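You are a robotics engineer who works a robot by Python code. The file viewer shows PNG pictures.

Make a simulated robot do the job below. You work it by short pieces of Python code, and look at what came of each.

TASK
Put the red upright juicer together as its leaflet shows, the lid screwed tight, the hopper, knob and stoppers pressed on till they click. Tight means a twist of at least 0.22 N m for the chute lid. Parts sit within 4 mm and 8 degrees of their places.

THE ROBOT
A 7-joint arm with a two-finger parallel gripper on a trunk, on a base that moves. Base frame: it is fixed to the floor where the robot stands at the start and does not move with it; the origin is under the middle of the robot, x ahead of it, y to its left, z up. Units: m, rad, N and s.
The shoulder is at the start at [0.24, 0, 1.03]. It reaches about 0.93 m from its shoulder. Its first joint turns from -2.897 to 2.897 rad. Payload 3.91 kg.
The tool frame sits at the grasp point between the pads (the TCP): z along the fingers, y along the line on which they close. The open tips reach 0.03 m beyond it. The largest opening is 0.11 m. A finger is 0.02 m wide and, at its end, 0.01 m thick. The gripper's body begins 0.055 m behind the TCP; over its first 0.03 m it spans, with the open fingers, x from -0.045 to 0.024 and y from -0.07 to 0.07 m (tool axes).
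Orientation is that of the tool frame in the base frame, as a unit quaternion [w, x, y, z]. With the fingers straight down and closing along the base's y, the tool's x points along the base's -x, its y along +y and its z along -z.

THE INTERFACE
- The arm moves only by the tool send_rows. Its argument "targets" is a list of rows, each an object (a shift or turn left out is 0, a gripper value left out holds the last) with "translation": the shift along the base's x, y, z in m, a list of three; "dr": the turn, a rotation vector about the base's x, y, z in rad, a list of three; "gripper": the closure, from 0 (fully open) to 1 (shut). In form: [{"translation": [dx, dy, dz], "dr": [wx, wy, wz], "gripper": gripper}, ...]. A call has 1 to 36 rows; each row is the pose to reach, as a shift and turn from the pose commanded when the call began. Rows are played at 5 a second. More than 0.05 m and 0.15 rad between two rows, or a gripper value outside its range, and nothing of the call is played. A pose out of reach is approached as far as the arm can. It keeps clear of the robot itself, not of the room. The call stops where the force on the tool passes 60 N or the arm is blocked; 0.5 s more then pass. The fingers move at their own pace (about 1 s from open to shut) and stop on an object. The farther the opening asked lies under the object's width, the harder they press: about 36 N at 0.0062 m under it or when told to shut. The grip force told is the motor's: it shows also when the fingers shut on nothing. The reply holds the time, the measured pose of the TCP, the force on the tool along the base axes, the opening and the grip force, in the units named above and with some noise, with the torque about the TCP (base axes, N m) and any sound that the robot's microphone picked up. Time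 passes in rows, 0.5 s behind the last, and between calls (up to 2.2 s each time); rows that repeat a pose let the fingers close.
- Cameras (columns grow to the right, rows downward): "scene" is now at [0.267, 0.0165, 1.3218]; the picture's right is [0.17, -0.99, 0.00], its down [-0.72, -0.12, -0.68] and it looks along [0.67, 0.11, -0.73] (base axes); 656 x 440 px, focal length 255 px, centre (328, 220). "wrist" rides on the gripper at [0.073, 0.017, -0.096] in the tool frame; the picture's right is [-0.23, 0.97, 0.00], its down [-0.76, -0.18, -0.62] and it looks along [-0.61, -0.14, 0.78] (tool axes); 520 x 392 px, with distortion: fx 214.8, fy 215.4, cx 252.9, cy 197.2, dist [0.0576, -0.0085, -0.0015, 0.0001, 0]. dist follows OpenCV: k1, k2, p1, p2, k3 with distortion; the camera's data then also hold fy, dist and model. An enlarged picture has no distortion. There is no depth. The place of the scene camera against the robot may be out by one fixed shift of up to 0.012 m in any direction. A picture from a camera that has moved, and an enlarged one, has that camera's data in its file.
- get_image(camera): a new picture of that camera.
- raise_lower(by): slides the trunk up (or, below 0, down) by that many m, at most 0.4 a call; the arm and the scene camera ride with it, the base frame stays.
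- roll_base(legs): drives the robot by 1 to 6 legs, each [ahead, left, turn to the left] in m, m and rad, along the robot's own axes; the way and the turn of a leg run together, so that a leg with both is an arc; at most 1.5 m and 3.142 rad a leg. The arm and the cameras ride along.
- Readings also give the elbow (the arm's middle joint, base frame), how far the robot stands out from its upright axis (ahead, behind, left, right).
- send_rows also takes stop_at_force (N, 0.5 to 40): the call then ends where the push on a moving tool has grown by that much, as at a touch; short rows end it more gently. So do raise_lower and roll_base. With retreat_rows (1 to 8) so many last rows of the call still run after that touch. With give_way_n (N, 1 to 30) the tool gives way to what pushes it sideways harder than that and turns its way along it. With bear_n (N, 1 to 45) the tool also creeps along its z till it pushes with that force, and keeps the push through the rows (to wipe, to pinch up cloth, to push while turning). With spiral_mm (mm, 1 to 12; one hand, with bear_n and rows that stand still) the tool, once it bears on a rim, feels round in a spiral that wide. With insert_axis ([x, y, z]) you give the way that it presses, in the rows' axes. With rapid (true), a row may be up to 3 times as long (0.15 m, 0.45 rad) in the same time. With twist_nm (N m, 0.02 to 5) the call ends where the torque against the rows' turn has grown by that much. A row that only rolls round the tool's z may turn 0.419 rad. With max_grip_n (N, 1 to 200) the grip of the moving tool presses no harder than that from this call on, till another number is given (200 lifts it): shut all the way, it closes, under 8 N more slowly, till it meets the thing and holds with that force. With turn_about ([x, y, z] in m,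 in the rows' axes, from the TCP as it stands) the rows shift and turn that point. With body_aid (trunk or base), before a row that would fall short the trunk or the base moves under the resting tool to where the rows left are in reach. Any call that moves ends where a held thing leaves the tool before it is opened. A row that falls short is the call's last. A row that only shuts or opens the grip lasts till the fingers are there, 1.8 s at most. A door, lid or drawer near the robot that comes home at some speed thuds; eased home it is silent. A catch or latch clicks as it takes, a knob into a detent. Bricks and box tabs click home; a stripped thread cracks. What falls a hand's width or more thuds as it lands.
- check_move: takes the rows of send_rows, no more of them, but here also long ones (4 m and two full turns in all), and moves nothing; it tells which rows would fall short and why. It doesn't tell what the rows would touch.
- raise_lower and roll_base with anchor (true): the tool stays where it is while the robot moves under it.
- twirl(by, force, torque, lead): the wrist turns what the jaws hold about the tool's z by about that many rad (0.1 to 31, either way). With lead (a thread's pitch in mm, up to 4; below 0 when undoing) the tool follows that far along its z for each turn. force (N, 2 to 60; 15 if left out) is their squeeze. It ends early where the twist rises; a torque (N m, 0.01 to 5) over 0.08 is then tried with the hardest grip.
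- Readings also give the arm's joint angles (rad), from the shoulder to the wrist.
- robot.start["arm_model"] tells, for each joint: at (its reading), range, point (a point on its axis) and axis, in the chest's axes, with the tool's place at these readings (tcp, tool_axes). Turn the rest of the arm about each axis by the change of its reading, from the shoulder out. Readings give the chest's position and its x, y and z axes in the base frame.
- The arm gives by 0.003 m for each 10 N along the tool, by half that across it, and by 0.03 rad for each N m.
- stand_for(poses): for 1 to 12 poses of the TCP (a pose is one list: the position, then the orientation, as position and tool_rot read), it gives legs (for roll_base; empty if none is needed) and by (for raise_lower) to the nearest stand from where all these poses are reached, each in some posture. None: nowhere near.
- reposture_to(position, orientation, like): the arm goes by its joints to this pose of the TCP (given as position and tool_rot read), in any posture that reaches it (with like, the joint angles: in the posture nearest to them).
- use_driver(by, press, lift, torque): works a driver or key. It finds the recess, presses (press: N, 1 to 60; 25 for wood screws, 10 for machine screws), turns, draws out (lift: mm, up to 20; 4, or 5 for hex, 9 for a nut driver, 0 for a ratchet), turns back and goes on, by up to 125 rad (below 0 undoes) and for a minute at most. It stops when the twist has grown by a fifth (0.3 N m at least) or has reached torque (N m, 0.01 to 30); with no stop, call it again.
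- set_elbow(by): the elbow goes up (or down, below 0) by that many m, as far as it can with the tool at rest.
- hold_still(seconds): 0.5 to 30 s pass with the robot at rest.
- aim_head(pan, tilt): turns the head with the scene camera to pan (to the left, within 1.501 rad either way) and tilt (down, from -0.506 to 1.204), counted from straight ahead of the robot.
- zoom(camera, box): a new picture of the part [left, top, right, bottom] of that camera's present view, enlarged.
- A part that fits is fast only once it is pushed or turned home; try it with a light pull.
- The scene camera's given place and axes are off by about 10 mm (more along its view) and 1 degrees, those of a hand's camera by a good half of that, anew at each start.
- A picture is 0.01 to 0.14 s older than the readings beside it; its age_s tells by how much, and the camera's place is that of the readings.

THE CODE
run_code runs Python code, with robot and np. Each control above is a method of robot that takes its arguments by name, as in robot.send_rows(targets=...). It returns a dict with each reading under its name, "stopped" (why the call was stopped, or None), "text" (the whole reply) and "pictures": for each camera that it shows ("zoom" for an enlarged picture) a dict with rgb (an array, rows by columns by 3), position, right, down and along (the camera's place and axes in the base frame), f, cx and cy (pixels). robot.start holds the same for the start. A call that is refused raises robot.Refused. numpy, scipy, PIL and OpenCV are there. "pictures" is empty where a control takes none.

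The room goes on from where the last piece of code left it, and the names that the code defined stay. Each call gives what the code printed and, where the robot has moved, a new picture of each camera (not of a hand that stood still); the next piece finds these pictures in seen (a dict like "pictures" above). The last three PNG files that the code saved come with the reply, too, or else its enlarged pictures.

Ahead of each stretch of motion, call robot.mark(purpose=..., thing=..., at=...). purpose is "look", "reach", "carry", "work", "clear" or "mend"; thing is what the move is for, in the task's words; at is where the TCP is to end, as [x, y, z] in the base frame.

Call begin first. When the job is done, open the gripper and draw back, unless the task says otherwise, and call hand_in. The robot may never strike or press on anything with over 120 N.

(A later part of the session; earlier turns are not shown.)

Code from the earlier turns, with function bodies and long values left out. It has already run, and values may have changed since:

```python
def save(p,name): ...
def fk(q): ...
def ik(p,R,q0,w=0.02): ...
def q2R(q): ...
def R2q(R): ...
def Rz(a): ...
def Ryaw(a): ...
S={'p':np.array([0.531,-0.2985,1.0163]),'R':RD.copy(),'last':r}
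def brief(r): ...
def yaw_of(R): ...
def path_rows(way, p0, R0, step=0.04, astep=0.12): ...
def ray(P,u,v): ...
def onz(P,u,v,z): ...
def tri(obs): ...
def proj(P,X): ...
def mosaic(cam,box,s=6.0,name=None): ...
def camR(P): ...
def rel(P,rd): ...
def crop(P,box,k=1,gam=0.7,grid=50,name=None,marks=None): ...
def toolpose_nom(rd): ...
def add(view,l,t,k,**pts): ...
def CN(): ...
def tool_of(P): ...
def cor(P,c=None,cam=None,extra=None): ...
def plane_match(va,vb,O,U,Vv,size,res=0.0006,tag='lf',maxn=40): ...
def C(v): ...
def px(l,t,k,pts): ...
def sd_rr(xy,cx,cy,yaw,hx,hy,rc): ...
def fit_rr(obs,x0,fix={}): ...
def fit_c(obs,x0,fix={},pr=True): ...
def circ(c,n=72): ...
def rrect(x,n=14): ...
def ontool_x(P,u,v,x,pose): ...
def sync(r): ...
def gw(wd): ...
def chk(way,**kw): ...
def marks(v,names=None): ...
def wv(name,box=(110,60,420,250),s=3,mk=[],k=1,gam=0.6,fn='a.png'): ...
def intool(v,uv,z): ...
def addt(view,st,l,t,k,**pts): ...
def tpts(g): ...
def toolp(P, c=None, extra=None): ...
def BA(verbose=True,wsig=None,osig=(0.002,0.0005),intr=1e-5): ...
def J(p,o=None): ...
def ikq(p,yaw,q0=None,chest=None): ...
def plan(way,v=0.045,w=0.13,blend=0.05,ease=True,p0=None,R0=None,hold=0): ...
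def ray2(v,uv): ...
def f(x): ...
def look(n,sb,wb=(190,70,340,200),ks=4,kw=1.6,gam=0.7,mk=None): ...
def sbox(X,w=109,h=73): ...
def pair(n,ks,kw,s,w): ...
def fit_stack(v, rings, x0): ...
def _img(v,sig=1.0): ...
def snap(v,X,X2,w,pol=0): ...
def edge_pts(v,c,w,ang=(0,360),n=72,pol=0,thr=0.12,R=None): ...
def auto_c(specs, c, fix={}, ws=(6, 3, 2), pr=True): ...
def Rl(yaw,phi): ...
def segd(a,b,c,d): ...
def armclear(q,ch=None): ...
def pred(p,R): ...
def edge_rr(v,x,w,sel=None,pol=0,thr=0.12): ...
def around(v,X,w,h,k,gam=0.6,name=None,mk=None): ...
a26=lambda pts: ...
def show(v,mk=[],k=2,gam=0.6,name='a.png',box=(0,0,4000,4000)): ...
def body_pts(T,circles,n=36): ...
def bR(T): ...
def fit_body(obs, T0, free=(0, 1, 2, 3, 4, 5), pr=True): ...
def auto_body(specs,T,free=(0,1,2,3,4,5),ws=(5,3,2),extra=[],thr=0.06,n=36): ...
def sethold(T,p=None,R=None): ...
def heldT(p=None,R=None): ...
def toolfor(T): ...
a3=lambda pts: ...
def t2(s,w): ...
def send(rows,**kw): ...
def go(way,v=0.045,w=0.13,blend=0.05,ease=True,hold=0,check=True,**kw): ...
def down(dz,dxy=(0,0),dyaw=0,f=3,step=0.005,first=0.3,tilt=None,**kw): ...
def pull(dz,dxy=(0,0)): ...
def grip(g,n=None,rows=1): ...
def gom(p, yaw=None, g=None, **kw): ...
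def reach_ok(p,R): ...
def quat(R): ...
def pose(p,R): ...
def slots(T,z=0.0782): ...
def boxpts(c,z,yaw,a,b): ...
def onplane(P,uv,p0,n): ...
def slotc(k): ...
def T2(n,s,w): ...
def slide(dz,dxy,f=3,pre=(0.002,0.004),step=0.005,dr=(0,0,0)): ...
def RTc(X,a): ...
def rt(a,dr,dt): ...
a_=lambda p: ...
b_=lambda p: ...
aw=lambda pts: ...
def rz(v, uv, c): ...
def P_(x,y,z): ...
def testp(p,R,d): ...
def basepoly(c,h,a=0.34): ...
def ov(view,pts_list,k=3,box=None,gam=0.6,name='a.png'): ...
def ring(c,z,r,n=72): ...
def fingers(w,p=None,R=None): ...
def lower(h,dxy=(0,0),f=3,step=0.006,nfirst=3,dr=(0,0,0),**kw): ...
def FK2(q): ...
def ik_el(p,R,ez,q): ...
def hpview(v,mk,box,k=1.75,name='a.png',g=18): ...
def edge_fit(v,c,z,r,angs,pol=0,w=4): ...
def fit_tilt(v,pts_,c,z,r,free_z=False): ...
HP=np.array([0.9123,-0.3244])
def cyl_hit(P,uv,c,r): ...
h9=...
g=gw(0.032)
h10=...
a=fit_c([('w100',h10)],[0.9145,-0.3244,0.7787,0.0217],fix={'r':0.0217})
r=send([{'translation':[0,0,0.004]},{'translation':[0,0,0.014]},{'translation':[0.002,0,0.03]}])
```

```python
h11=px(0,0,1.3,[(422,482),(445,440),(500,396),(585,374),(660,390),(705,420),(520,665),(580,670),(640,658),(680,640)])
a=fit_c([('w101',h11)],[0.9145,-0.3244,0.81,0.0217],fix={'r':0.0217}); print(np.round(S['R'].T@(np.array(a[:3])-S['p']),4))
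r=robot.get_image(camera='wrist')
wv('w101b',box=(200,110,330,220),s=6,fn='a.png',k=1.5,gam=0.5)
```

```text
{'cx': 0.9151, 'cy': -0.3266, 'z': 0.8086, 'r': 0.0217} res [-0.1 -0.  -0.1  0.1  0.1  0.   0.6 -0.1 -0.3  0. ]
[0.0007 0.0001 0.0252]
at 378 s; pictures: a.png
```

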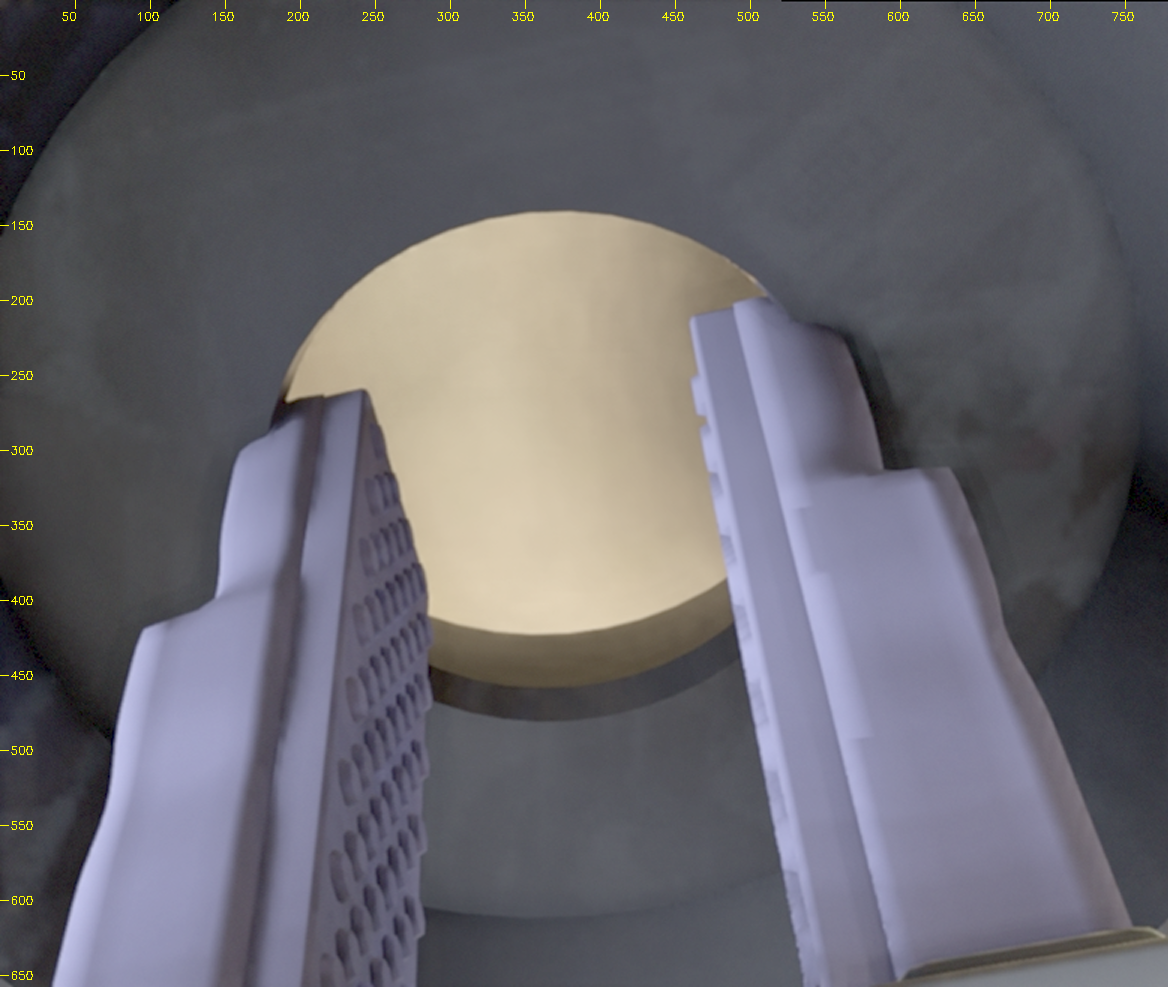

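```python
way=[((0.94,-0.315,1.02),None,None),((1.05,-0.283,1.155),None,None),((1.1846,-0.2475,1.146),1.5,None)]
r=go(way,v=0.04,blend=[0.1,0.06])
print(heldT())
wv('w102',box=(150,20,380,240),s=4,fn='a.png',k=1.3,gam=0.5)
mosaic('scene',sbox((1.184,-0.248,1.09),h=73),s=6,name='s102')
_=show('s102',k=2,name='b.png',gam=0.5)
```

```text
t 384.0 TCP [ 1.1847 -0.2463  1.1447] yaw 1.505 z [0.0006 0.007 ] F [0.0, -0.8, -0.7] T [-0.01, -0.01, -0.04] w 0.0238 ff 0.1 stop: None
  q [0.522, 1.861, 1.552, 0.915, 1.351, 1.768, 0.532] elb [0.9939, 0.0516, 1.2742] chest [0.5692, 0.1084, 1.1699]
  >> joints allow a turn about the tool's z of: [2.443, -3.491]
  meas-cmd mm [ 0.1  1.2 -1.3] [ 0.007  -0.0007  0.0049]
[ 1.1843 -0.2471  1.101   0.0019  0.0012  0.0005]
at 392 s; pictures: scene, wrist, a.png, b.png
```

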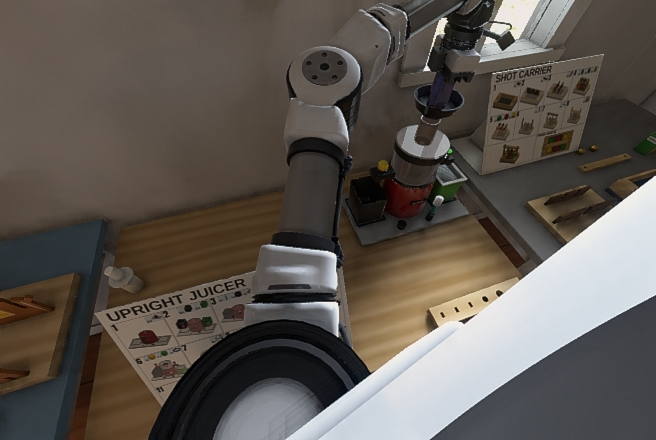

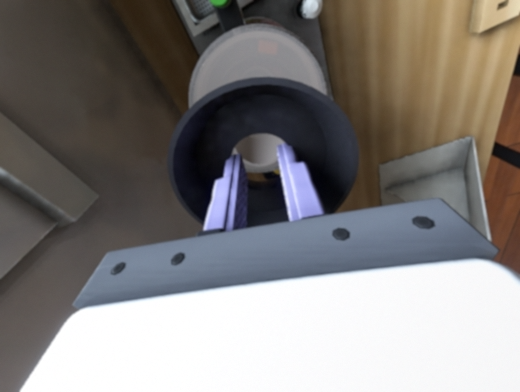

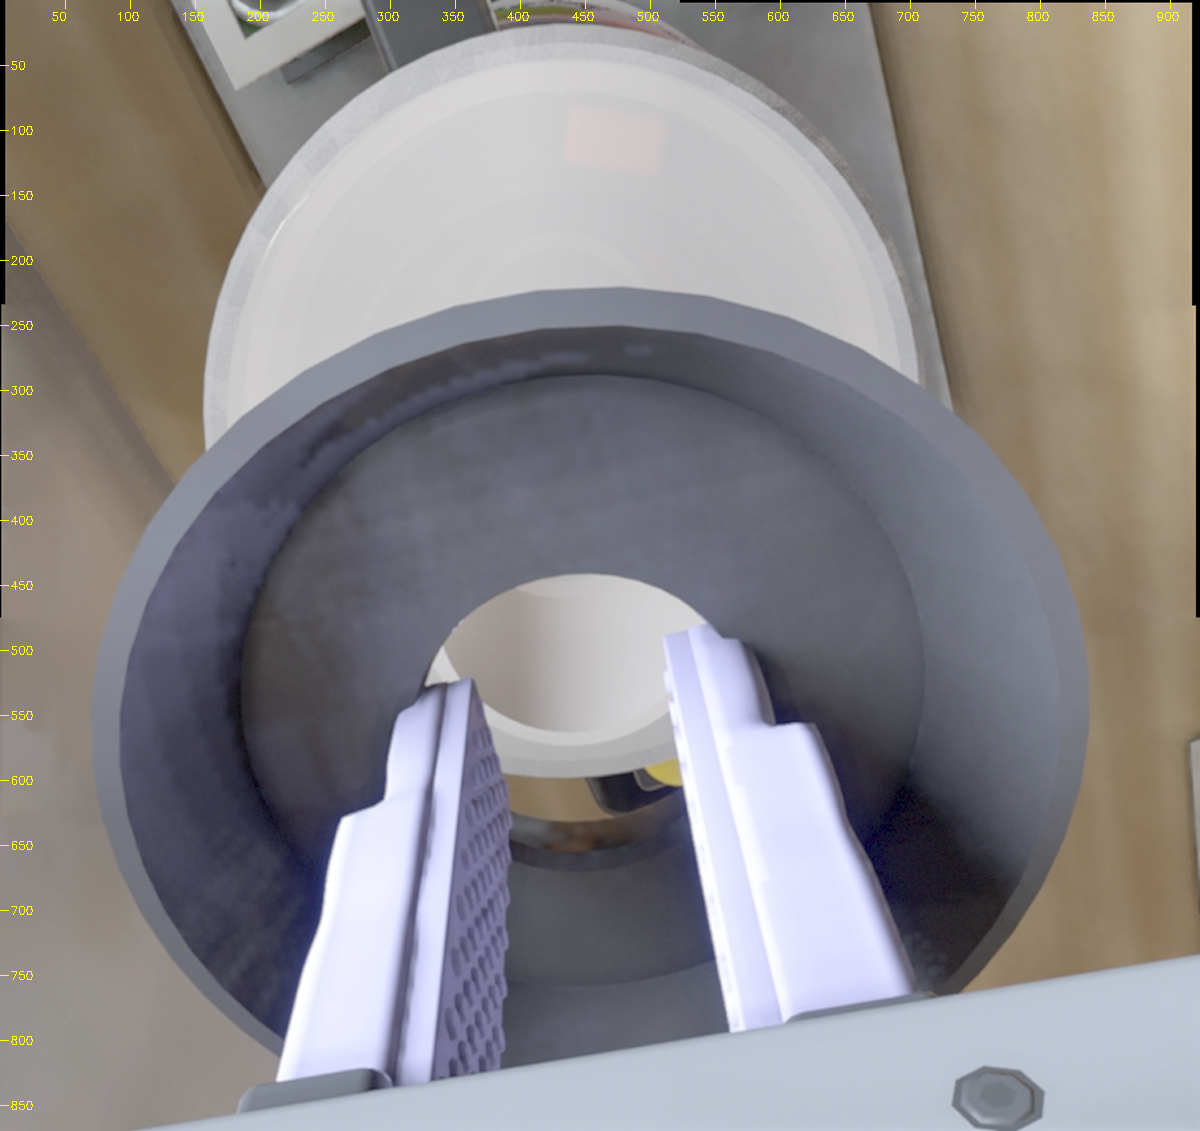

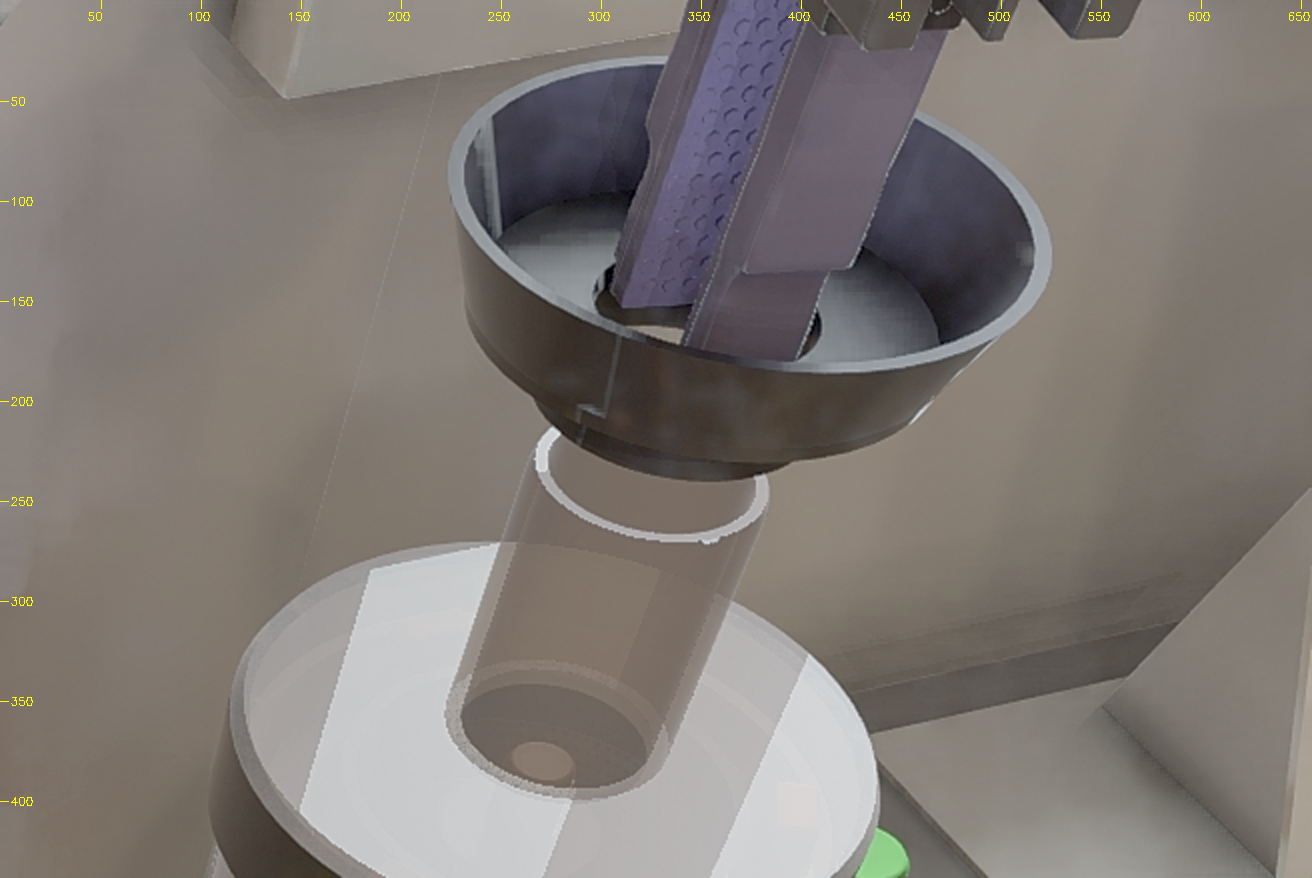

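```python
cs=px(0,0,2,[(535,458),(541,437),(555,427),(545,488),(575,516),(620,535),(675,542),(730,536),(760,516),(769,492),(764,476)])
a=fit_c([('s102',cs)],[1.184,-0.248,1.085,0.0236],fix={'z':1.085})
hs2=px(0,0,2,[(448,175),(462,125),(510,85),(580,62),(650,56),(920,115),(990,160),(1038,212),(1051,255),(1035,305),(985,342),(910,367),(820,373),(700,361),(590,326),(510,275),(462,220)])
b=fit_c([('s102',hs2)],[1.184,-0.248,1.1417,0.0553],fix={'z':1.1417})
b=fit_c([('s102',hs2)],[1.184,-0.248,1.1417,0.0553],fix={'r':0.0553})
cb=px(0,0,2,[(535,400),(560,433),(610,463),(670,479),(730,481),(775,470)])
b=fit_c([('s102',cb)],[1.184,-0.248,1.101,0.029],fix={'z':1.101})
ci=px(0,0,1.3,[(443,648),(455,678),(480,706),(520,725),(570,732),(620,723),(660,702)])
a=fit_c([('w102',ci)],[1.184,-0.248,1.085,0.0213],fix={'z':1.085})
a=fit_c([('w102',ci)],[1.184,-0.248,1.085,0.0213],fix={'z':1.085,'r':0.0213})
lo=px(0,0,1.3,[(204,410),(215,310),(262,195),(340,105),(430,50),(560,22),(680,48),(780,108),(860,200),(905,300),(920,380)])
a=fit_c([('w102',lo)],[1.184,-0.248,1.019,0.0708],fix={'z':1.019})
hh=px(0,0,1.3,[(425,675),(448,637),(500,595),(585,573),(660,588),(708,620),(520,865),(580,871),(640,859),(690,835)])
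a=fit_c([('w102',hh)],[1.184,-0.248,1.12,0.0217],fix={'r':0.0217}); print(np.round(S['R'].T@(np.array(a[:3])-S['p']),4))
```

```text
{'cx': 1.1792, 'cy': -0.2469, 'z': 1.085, 'r': 0.0233} res [-0.1  0.4 -0.2 -0.1  0.2  0.  -0.5  0.2  0.1  0.1 -0.2]
{'cx': 1.1791, 'cy': -0.2452, 'z': 1.1417, 'r': 0.0554} res [-0.6  0.2  0.8  0.9  0.2 -1.2 -1.2 -0.2  0.1  0.5  0.1  0.3 -0.2  0.2  0.2 -0.8 -0.9]
{'cx': 1.1778, 'cy': -0.2443, 'z': 1.1425, 'r': 0.0553} res [-0.6  0.2  0.8  0.9  0.2 -1.2 -1.2 -0.2  0.1  0.5  0.1  0.3 -0.2  0.2  0.2 -0.8 -0.9]
{'cx': 1.1802, 'cy': -0.2463, 'z': 1.101, 'r': 0.0277} res [ 0.  -0.1  0.  -0.   0.  -0. ]
{'cx': 1.1847, 'cy': -0.2487, 'z': 1.085, 'r': 0.021} res [-0.4  0.2  0.4 -0.  -0.3 -0.1  0.2]
{'cx': 1.1845, 'cy': -0.2491, 'z': 1.085, 'r': 0.0213} res [-0.5  0.1  0.4  0.  -0.2 -0.1  0.1]
{'cx': 1.1851, 'cy': -0.25, 'z': 1.019, 'r': 0.0692} res [-0.2 -0.2  0.1  0.2  0.3  0.4 -0.3 -0.6 -0.5  0.1  0.8]
{'cx': 1.1843, 'cy': -0.2472, 'z': 1.1202, 'r': 0.0217} res [-0.1 -0.1 -0.   0.1  0.1  0.   0.5 -0.  -0.3  0. ]
[0.0011 0.0003 0.0245]
at 392 s; pictures: none, as the robot has not moved
```

```python
r=lower(0.036,(0.0003,-0.0017),f=5,step=0.004,nfirst=2)
print(heldT())
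wv('w103',box=(200,110,330,220),s=6,fn='a.png',k=1.5,gam=0.5)
mosaic('scene',sbox((1.184,-0.248,1.07),h=73),s=6,name='s103')
_=show('s103',k=2,name='b.png',gam=0.5)
```

```text
t 396.6 TCP [ 1.1843 -0.2478  1.1166] yaw 1.504 z [0.0018 0.0048] F [0.1, -0.2, -0.4] T [-0.04, 0.03, 0.03] w 0.0238 ff 0.0 stop: stopped in row 9: the force on the tool changed by as much as was asked; the commanded pose now lies on the row's line, as far along as the tool got
  q [0.506, 1.826, 1.567, 0.962, 1.367, 1.724, 0.511] elb [0.9999, 0.0539, 1.2609] chest [0.5691, 0.1085, 1.1698]
  >> joints allow a turn about the tool's z of: [2.443, -3.491]
  >> stopped in row 9: the force on the tool changed by as much as was asked; the commanded pose now lies on the row's line, as far along as the tool got
[ 1.184  -0.2486  1.0729 -0.0003 -0.      0.0001]
at 404 s; pictures: scene, wrist, a.png, b.png
```

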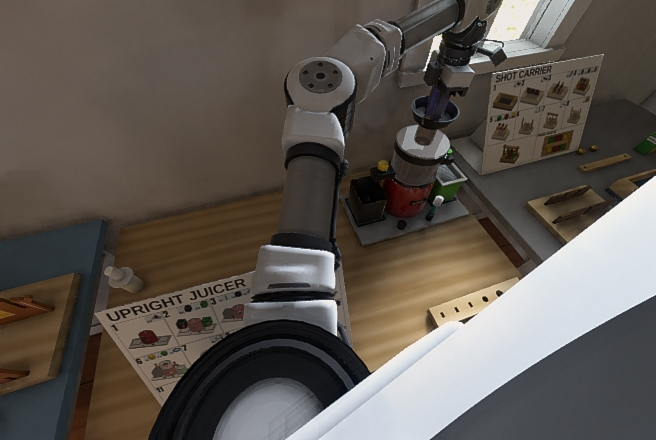

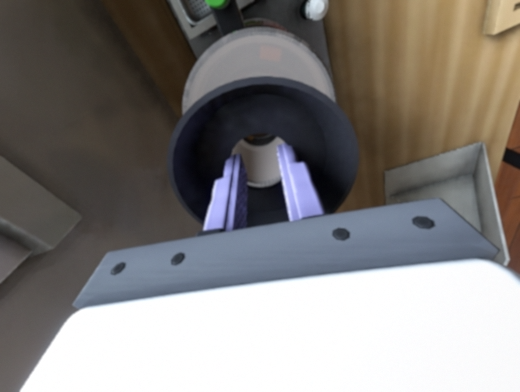

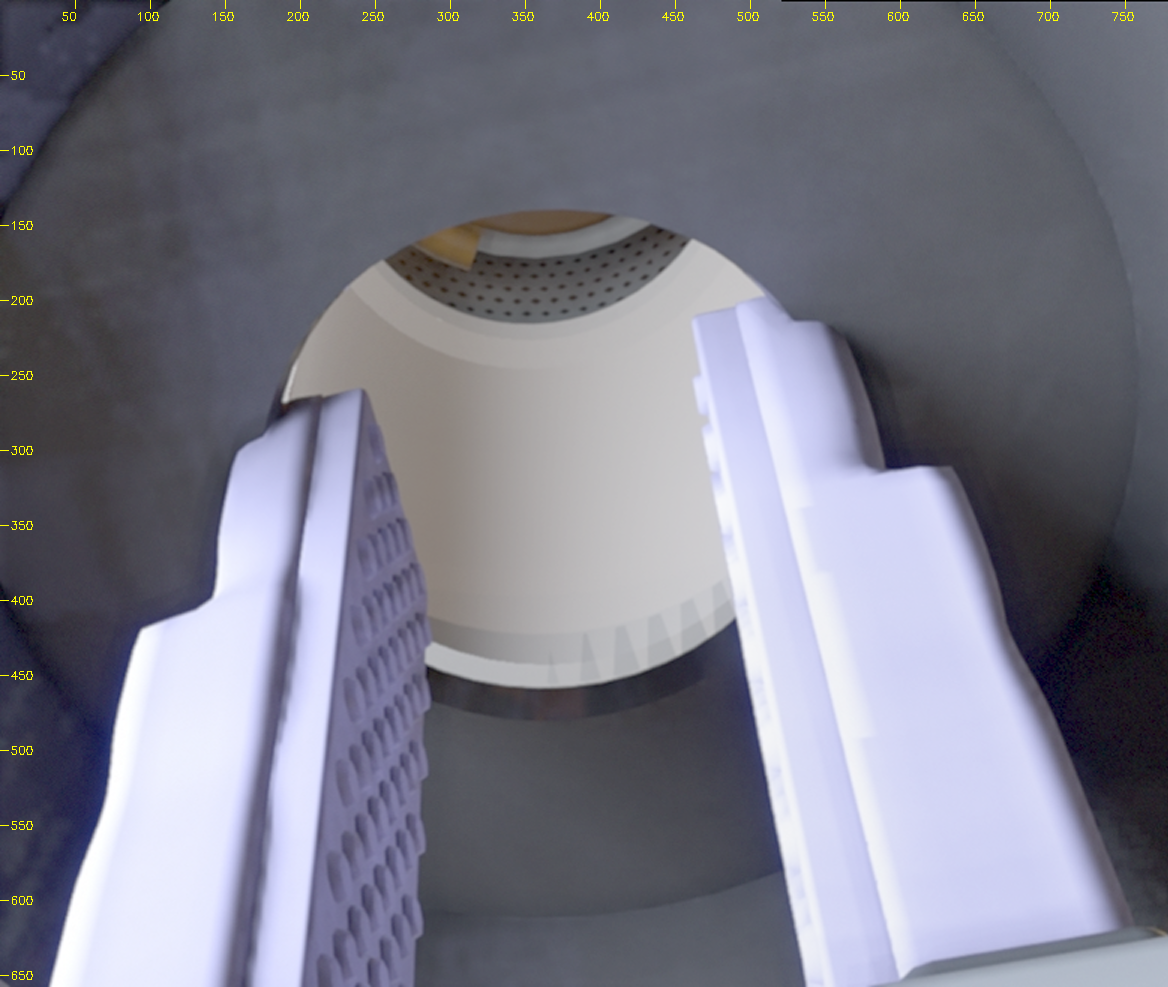

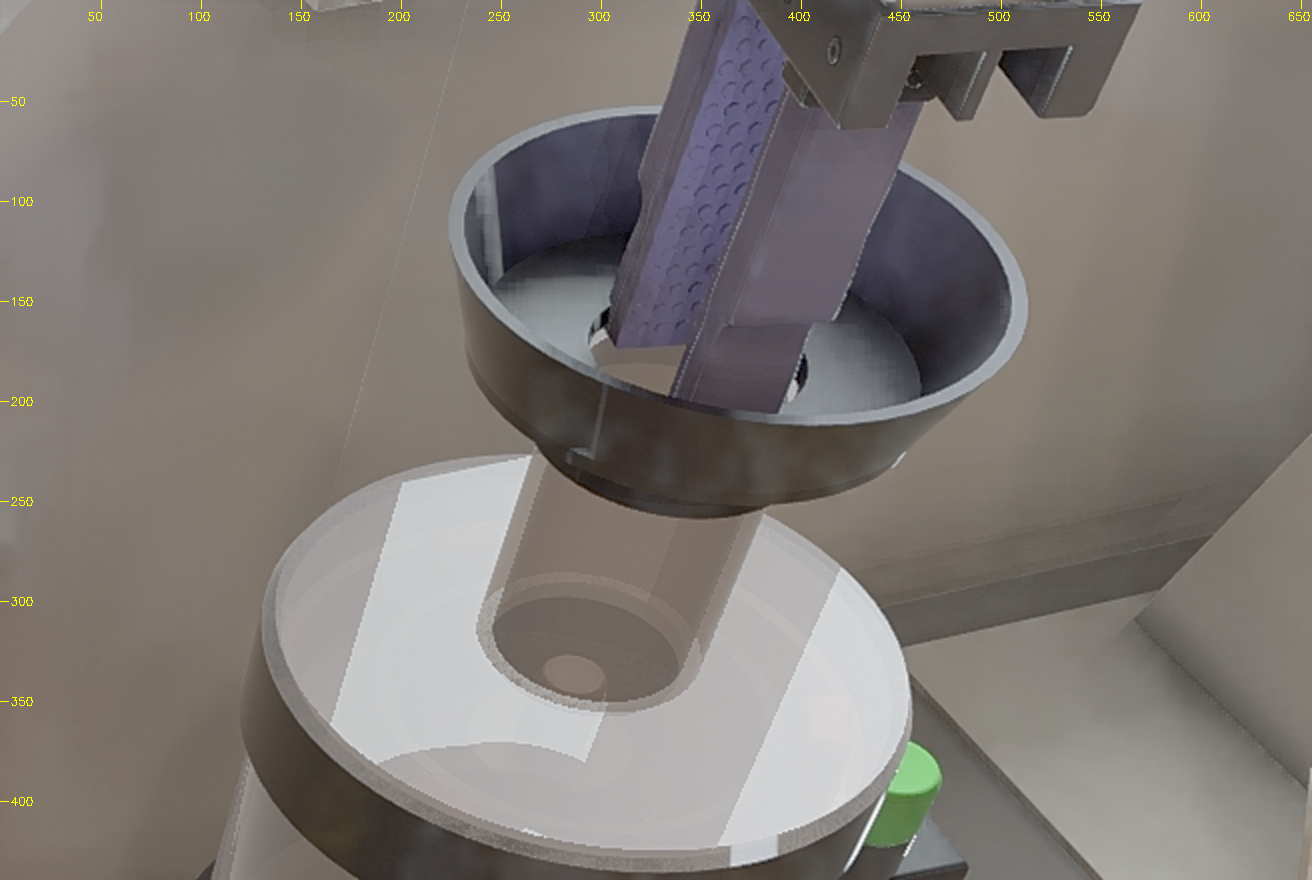

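```python
robot.mark(purpose='work',thing='hopper',at=[1.1843,-0.2478,1.113])
r=send([{}]*6,bear_n=20,insert_axis=[0,0,-1])
print(r['text'])
print(heldT())
wv('w104',box=(200,110,330,220),s=6,fn='a.png',k=1.5,gam=0.5)
mosaic('scene',sbox((1.184,-0.248,1.07),h=73),s=6,name='s104')
_=show('s104',k=2,name='b.png',gam=0.5)
```

```text
t 405.6 TCP [ 1.1845 -0.2483  1.1146] yaw 1.503 z [ 0.0064 -0.0005] F [2.7, -0.3, 20.5] T [-0.01, 0.06, -0.08] w 0.0239 ff 0.1 stop: None
  q [0.501, 1.822, 1.566, 0.967, 1.37, 1.716, 0.51] elb [1.0033, 0.0566, 1.259] chest [0.567, 0.1084, 1.1704]
  >> mean force: [2.4, -0.75, 14.25]
  >> joints allow a turn about the tool's z of: [2.443, -3.491]
t: 405.6
position: [1.184, -0.2476, 1.1147]
tool_rot: [0.002, -0.683, 0.73, -0.002]
force: [2.7, -0.3, 20.5]
mean force: [2.4, -0.75, 14.25]
wrist_torque: [-0.01, 0.06, -0.08]
width: 0.0239
finger_force: 0.1
joint angles: [0.501, 1.822, 1.566, 0.967, 1.37, 1.716, 0.51]
elbow: [1.0033, 0.0566, 1.259]
joints allow a turn about the tool's z of: [2.443, -3.491]
trunk travel left (down, up): [-0.685, -0.003]
robot x, y, heading: [0.439, 0.0594, 0.356]
stands out: [0.655, 0.34, 0.34, 0.634]
chest position: [0.567, 0.1084, 1.1704]
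chest axes: [[0.9374, 0.3481, 0.0011], [-0.3481, 0.9374, -0.001], [-0.0014, 0.0006, 1.0]]
head pan, tilt: [-0.55, 0.951]
[ 1.1844 -0.2494  1.0709 -0.0056 -0.0046 -0.0018]
at 412 s; pictures: scene, wrist, a.png, b.png
```

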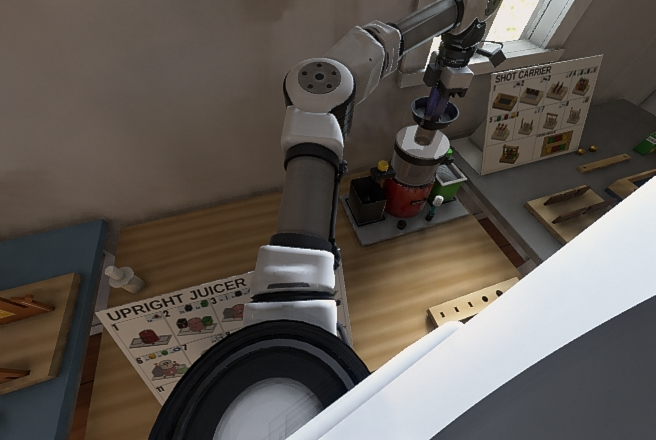

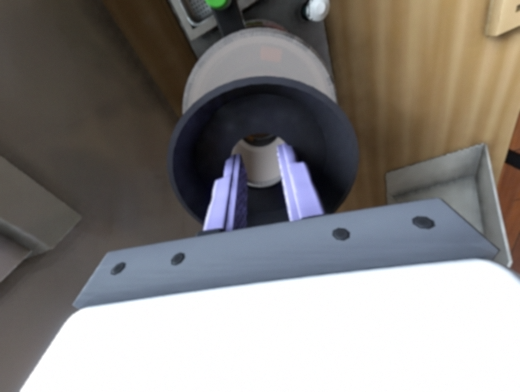

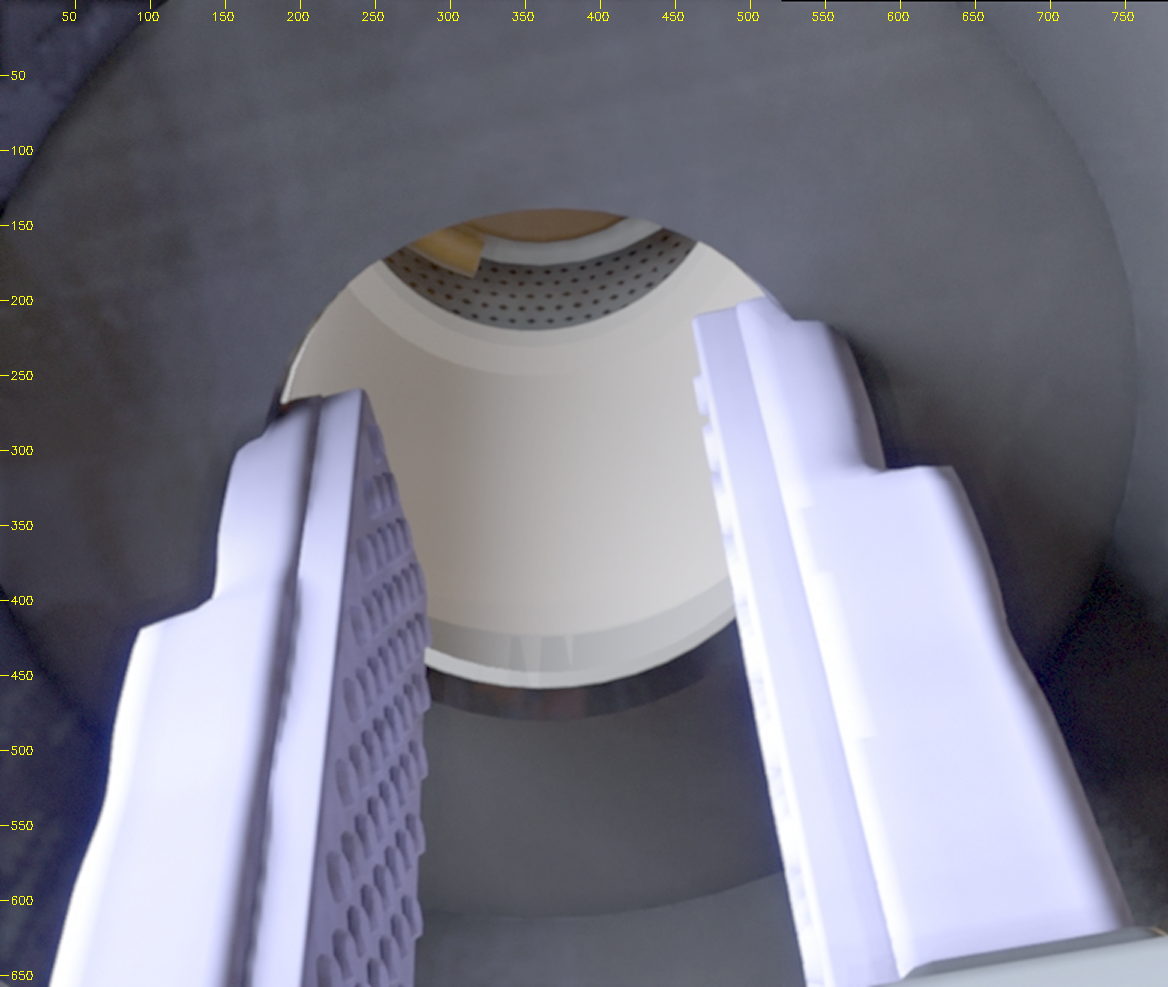

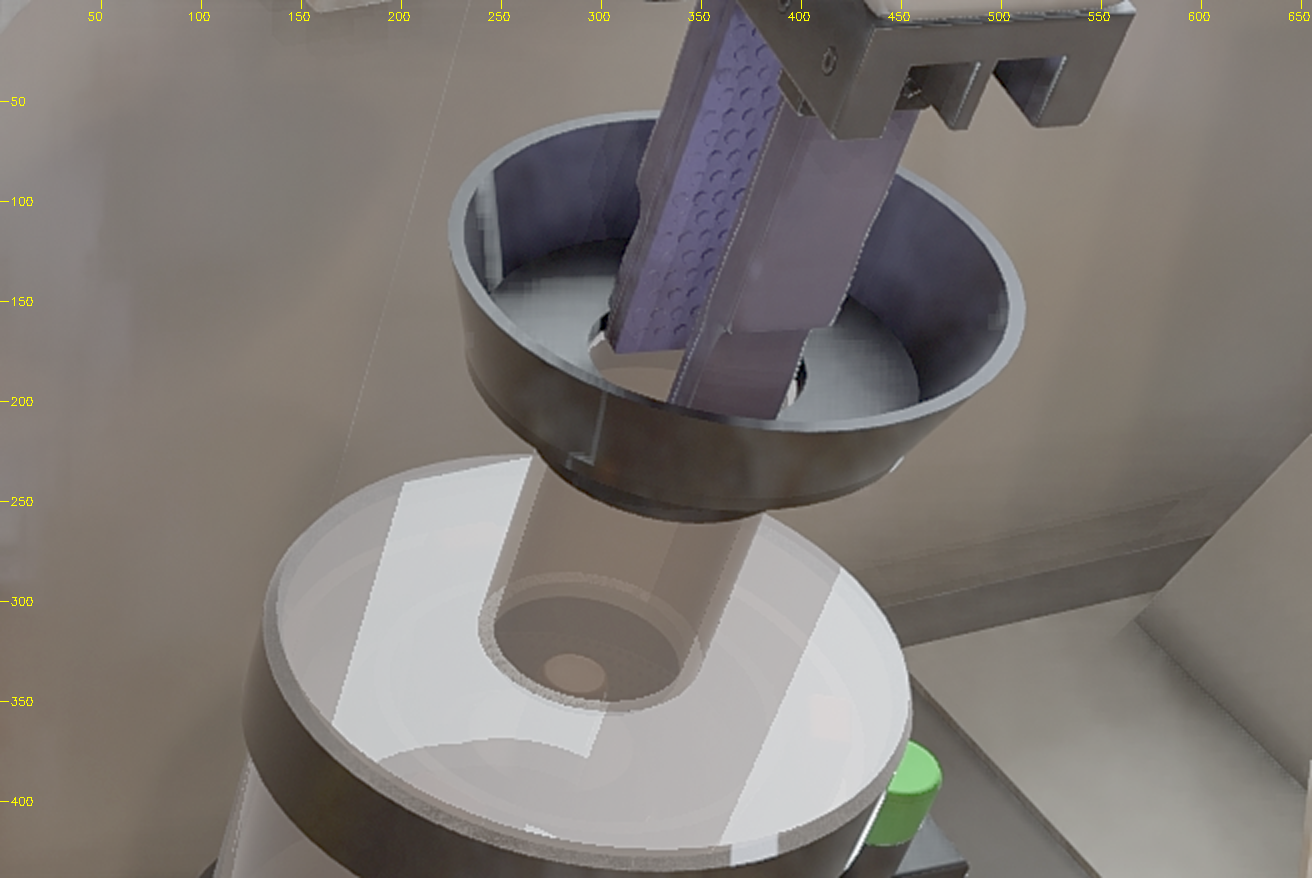

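```python
r=send([{'translation':[0,0,0.003]},{'translation':[0,0,0.006]},{'translation':[0,0,0.006]},{'translation':[0,0,0.006]}])
f=r['mean force'][2]
dz=float(np.clip((f+3)*0.00033,0.001,0.004)); print(f,dz)
r=send([{'translation':[0,0,dz]}]*4)
wv('w105',box=(200,110,330,220),s=6,fn='a.png',k=1.5,gam=0.5)
```

```text
t 415.2 TCP [ 1.1851 -0.2476  1.1158] yaw 1.503 z [0.0016 0.0037] F [2.4, -0.8, 8.7] T [-0.02, 0.06, -0.02] w 0.0239 ff 0.2 stop: None
  q [0.503, 1.824, 1.566, 0.965, 1.368, 1.719, 0.51] elb [1.0008, 0.0572, 1.2589] chest [0.5672, 0.1077, 1.1699]
  >> mean force: [2.11, -0.22, 8.84]
  >> joints allow a turn about the tool's z of: [2.443, -3.491]
  meas-cmd mm [ 0.6  0.7 -4.8] [0.0042 0.0049 0.0001]
8.84 0.0039071999999999996
t 417.0 TCP [ 1.1841 -0.2483  1.1158] yaw 1.504 z [-0.0011  0.0084] F [-3.1, 1.0, 1.3] T [0.02, 0.07, 0.02] w 0.0239 ff 0.1 stop: None
  q [0.508, 1.824, 1.567, 0.958, 1.367, 1.724, 0.513] elb [0.9998, 0.0569, 1.2594] chest [0.5674, 0.1076, 1.1699]
  >> mean force: [-2.32, 1.08, 1.48]
  >> joints allow a turn about the tool's z of: [2.443, -3.491]
  meas-cmd mm [-0.4 -0.  -8.6] [0.009  0.0075 0.001 ]
at 420 s; pictures: scene, wrist, a.png
```

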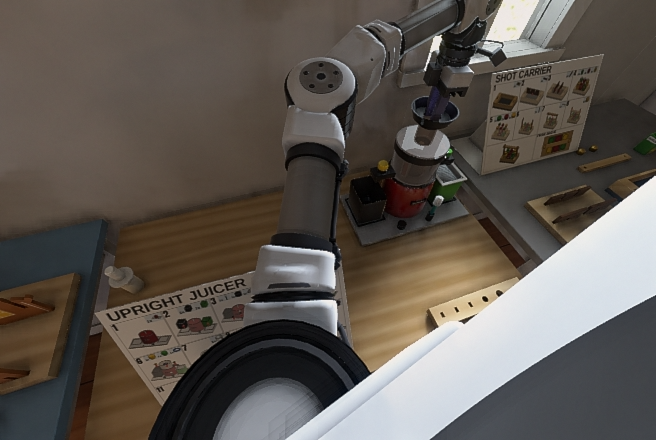

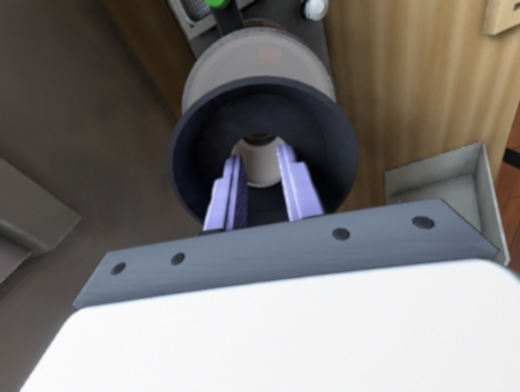

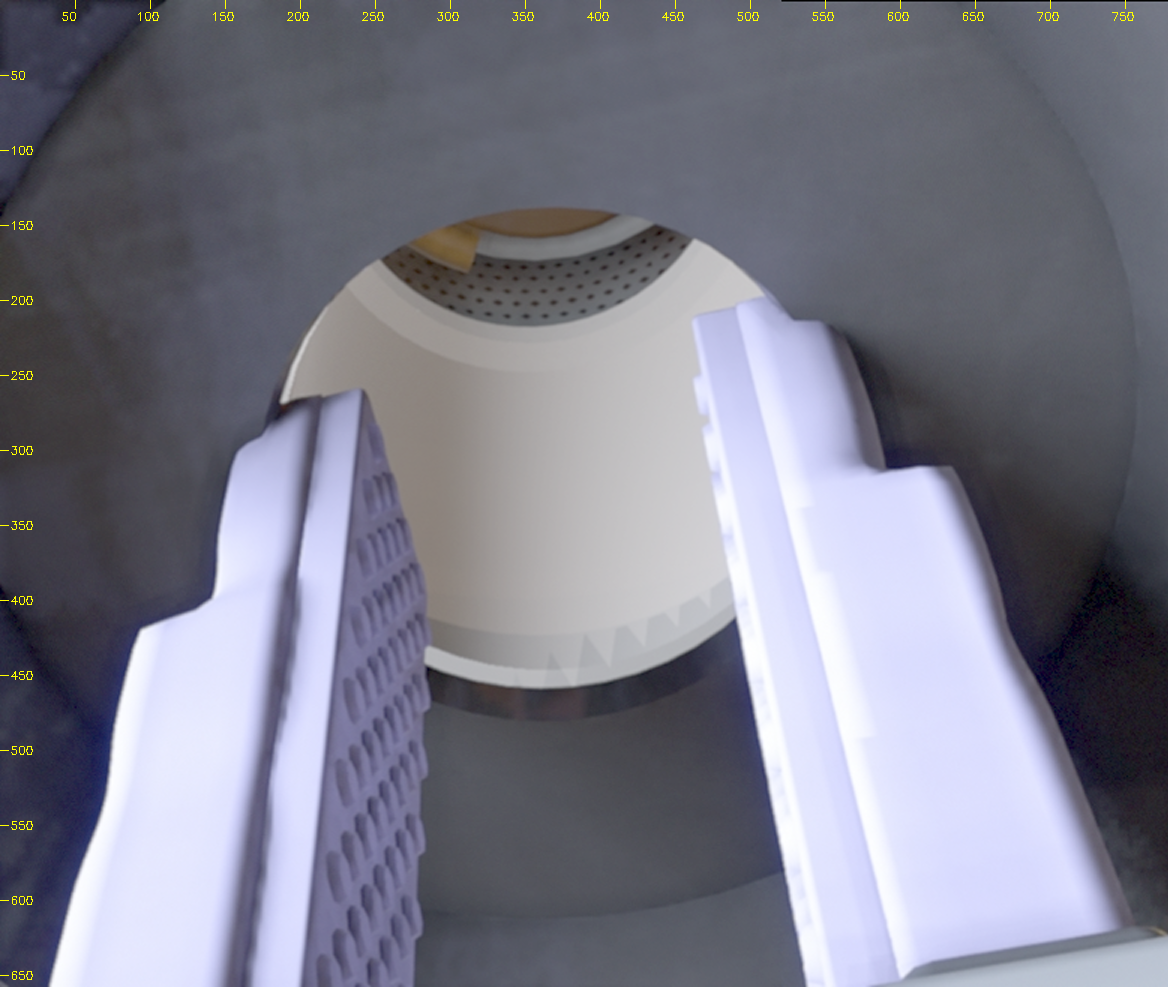

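```python
r=send([{'translation':[-0.0007,0.0002,0.0026]}]*4)
wv('w106',box=(200,110,330,220),s=6,fn='a.png',k=1.5,gam=0.5)
```

```text
t 422.7 TCP [ 1.1845 -0.2491  1.1167] yaw 1.505 z [0.0015 0.0058] F [0.8, -0.1, -0.8] T [-0.02, 0.01, 0.03] w 0.0239 ff 0.1 stop: None
  q [0.506, 1.826, 1.566, 0.96, 1.367, 1.726, 0.511] elb [1.0006, 0.0566, 1.2619] chest [0.5675, 0.1084, 1.1701]
  >> mean force: [-0.27, 0.38, -0.26]
  >> joints allow a turn about the tool's z of: [2.443, -3.491]
  meas-cmd mm [  0.7  -1.  -10.4] [0.0064 0.005  0.0022]
at 426 s; pictures: scene, wrist, a.png
```

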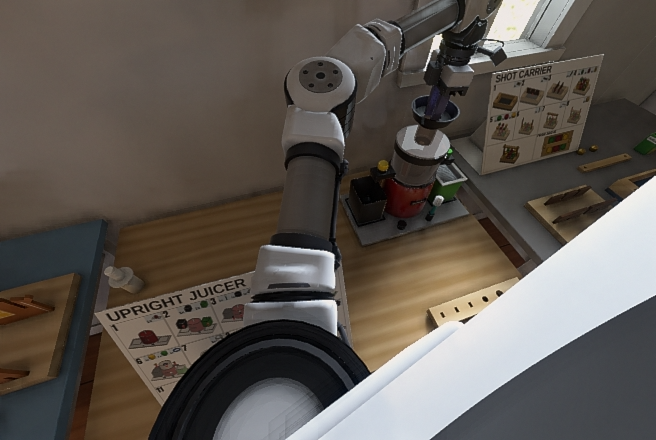

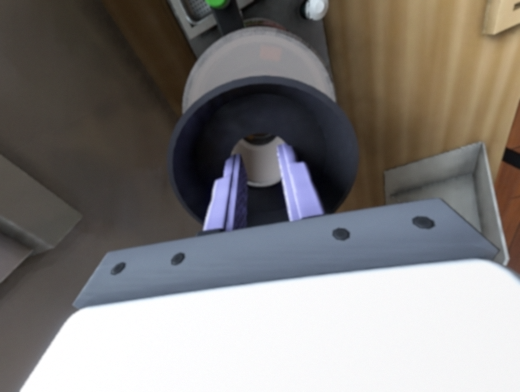

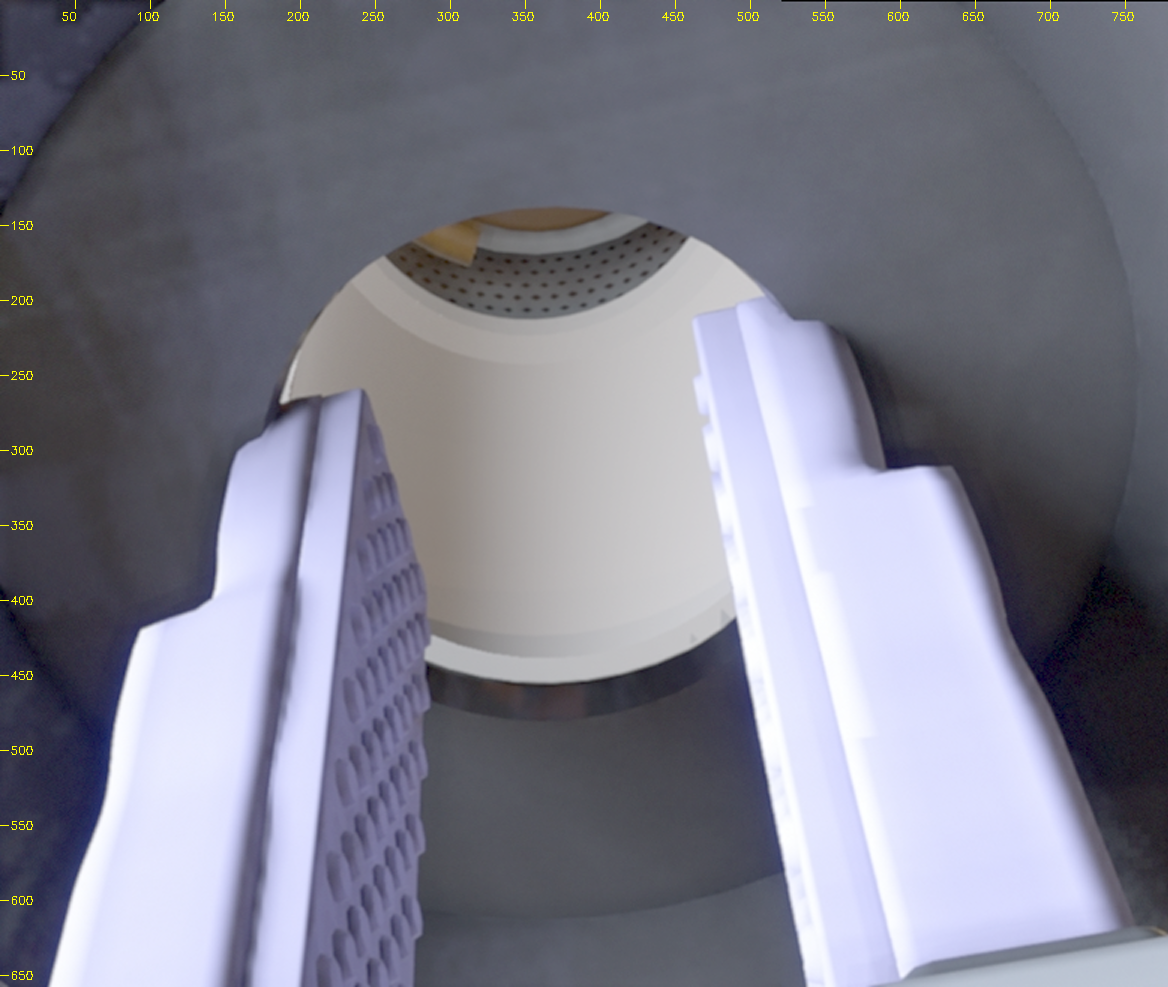

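```python
robot.mark(purpose='mend',thing='hopper',at=[1.1845,-0.2485,1.119])
r=send([{'translation':[0,0,0.007]},{'translation':[0,0,0.015]},{'translation':[0,0,0.015]}])
r=lower(0.02,(0,0),f=2.5,step=0.004,nfirst=1)
g=gw(0.017)
r=send([{'gripper':g},{'translation':[0,0,0.002],'gripper':g}])
wv('w107',box=(200,110,330,220),s=6,fn='a.png',k=1.5,gam=0.5)
mosaic('scene',sbox((1.184,-0.248,1.07),h=73),s=6,name='s107')
_=show('s107',k=2,name='b.png',gam=0.5)
```

```text
t 427.1 TCP [ 1.1839 -0.249   1.1307] yaw 1.505 z [0.0024 0.0042] F [0.0, -0.1, -0.4] T [-0.02, 0.01, 0.04] w 0.0239 ff 0.1 stop: None
  q [0.52, 1.845, 1.56, 0.929, 1.36, 1.747, 0.524] elb [0.9983, 0.0521, 1.2684] chest [0.5674, 0.1084, 1.1701]
  >> joints allow a turn about the tool's z of: [2.443, -3.491]
  meas-cmd mm [  0.1  -0.9 -11.4] [0.0047 0.004  0.0023]
t 429.8 TCP [ 1.1837 -0.2481  1.1162] yaw 1.505 z [-0.0014  0.0058] F [0.2, -0.4, -0.3] T [-0.04, 0.01, 0.01] w 0.0239 ff 0.1 stop: stopped in row 5: the force on the tool changed by as much as was asked; the commanded pose now lies on the row's line, as far along as the tool got
  q [0.504, 1.826, 1.567, 0.962, 1.367, 1.724, 0.511] elb [1.0038, 0.0557, 1.2582] chest [0.5674, 0.1085, 1.1701]
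  >> joints allow a turn about the tool's z of: [2.443, -3.491]
  >> stopped in row 5: the force on the tool changed by as much as was asked; the commanded pose now lies on the row's line, as far along as the tool got
t 431.5 TCP [ 1.1829 -0.2478  1.1188] yaw 1.503 z [-0.0013  0.0066] F [0.3, 0.4, 1.1] T [-0.02, -0.04, -0.01] w 0.0167 ff 0.0 stop: None
  q [0.503, 1.829, 1.564, 0.963, 1.363, 1.728, 0.51] elb [1.0024, 0.0525, 1.2625] chest [0.5673, 0.1084, 1.1701]
  >> joints allow a turn about the tool's z of: [2.443, -3.491]
  meas-cmd mm [-0.8  0.3  0.6] [ 0.0008 -0.0001 -0.0015]
at 432 s; pictures: scene, wrist, a.png, b.png
```

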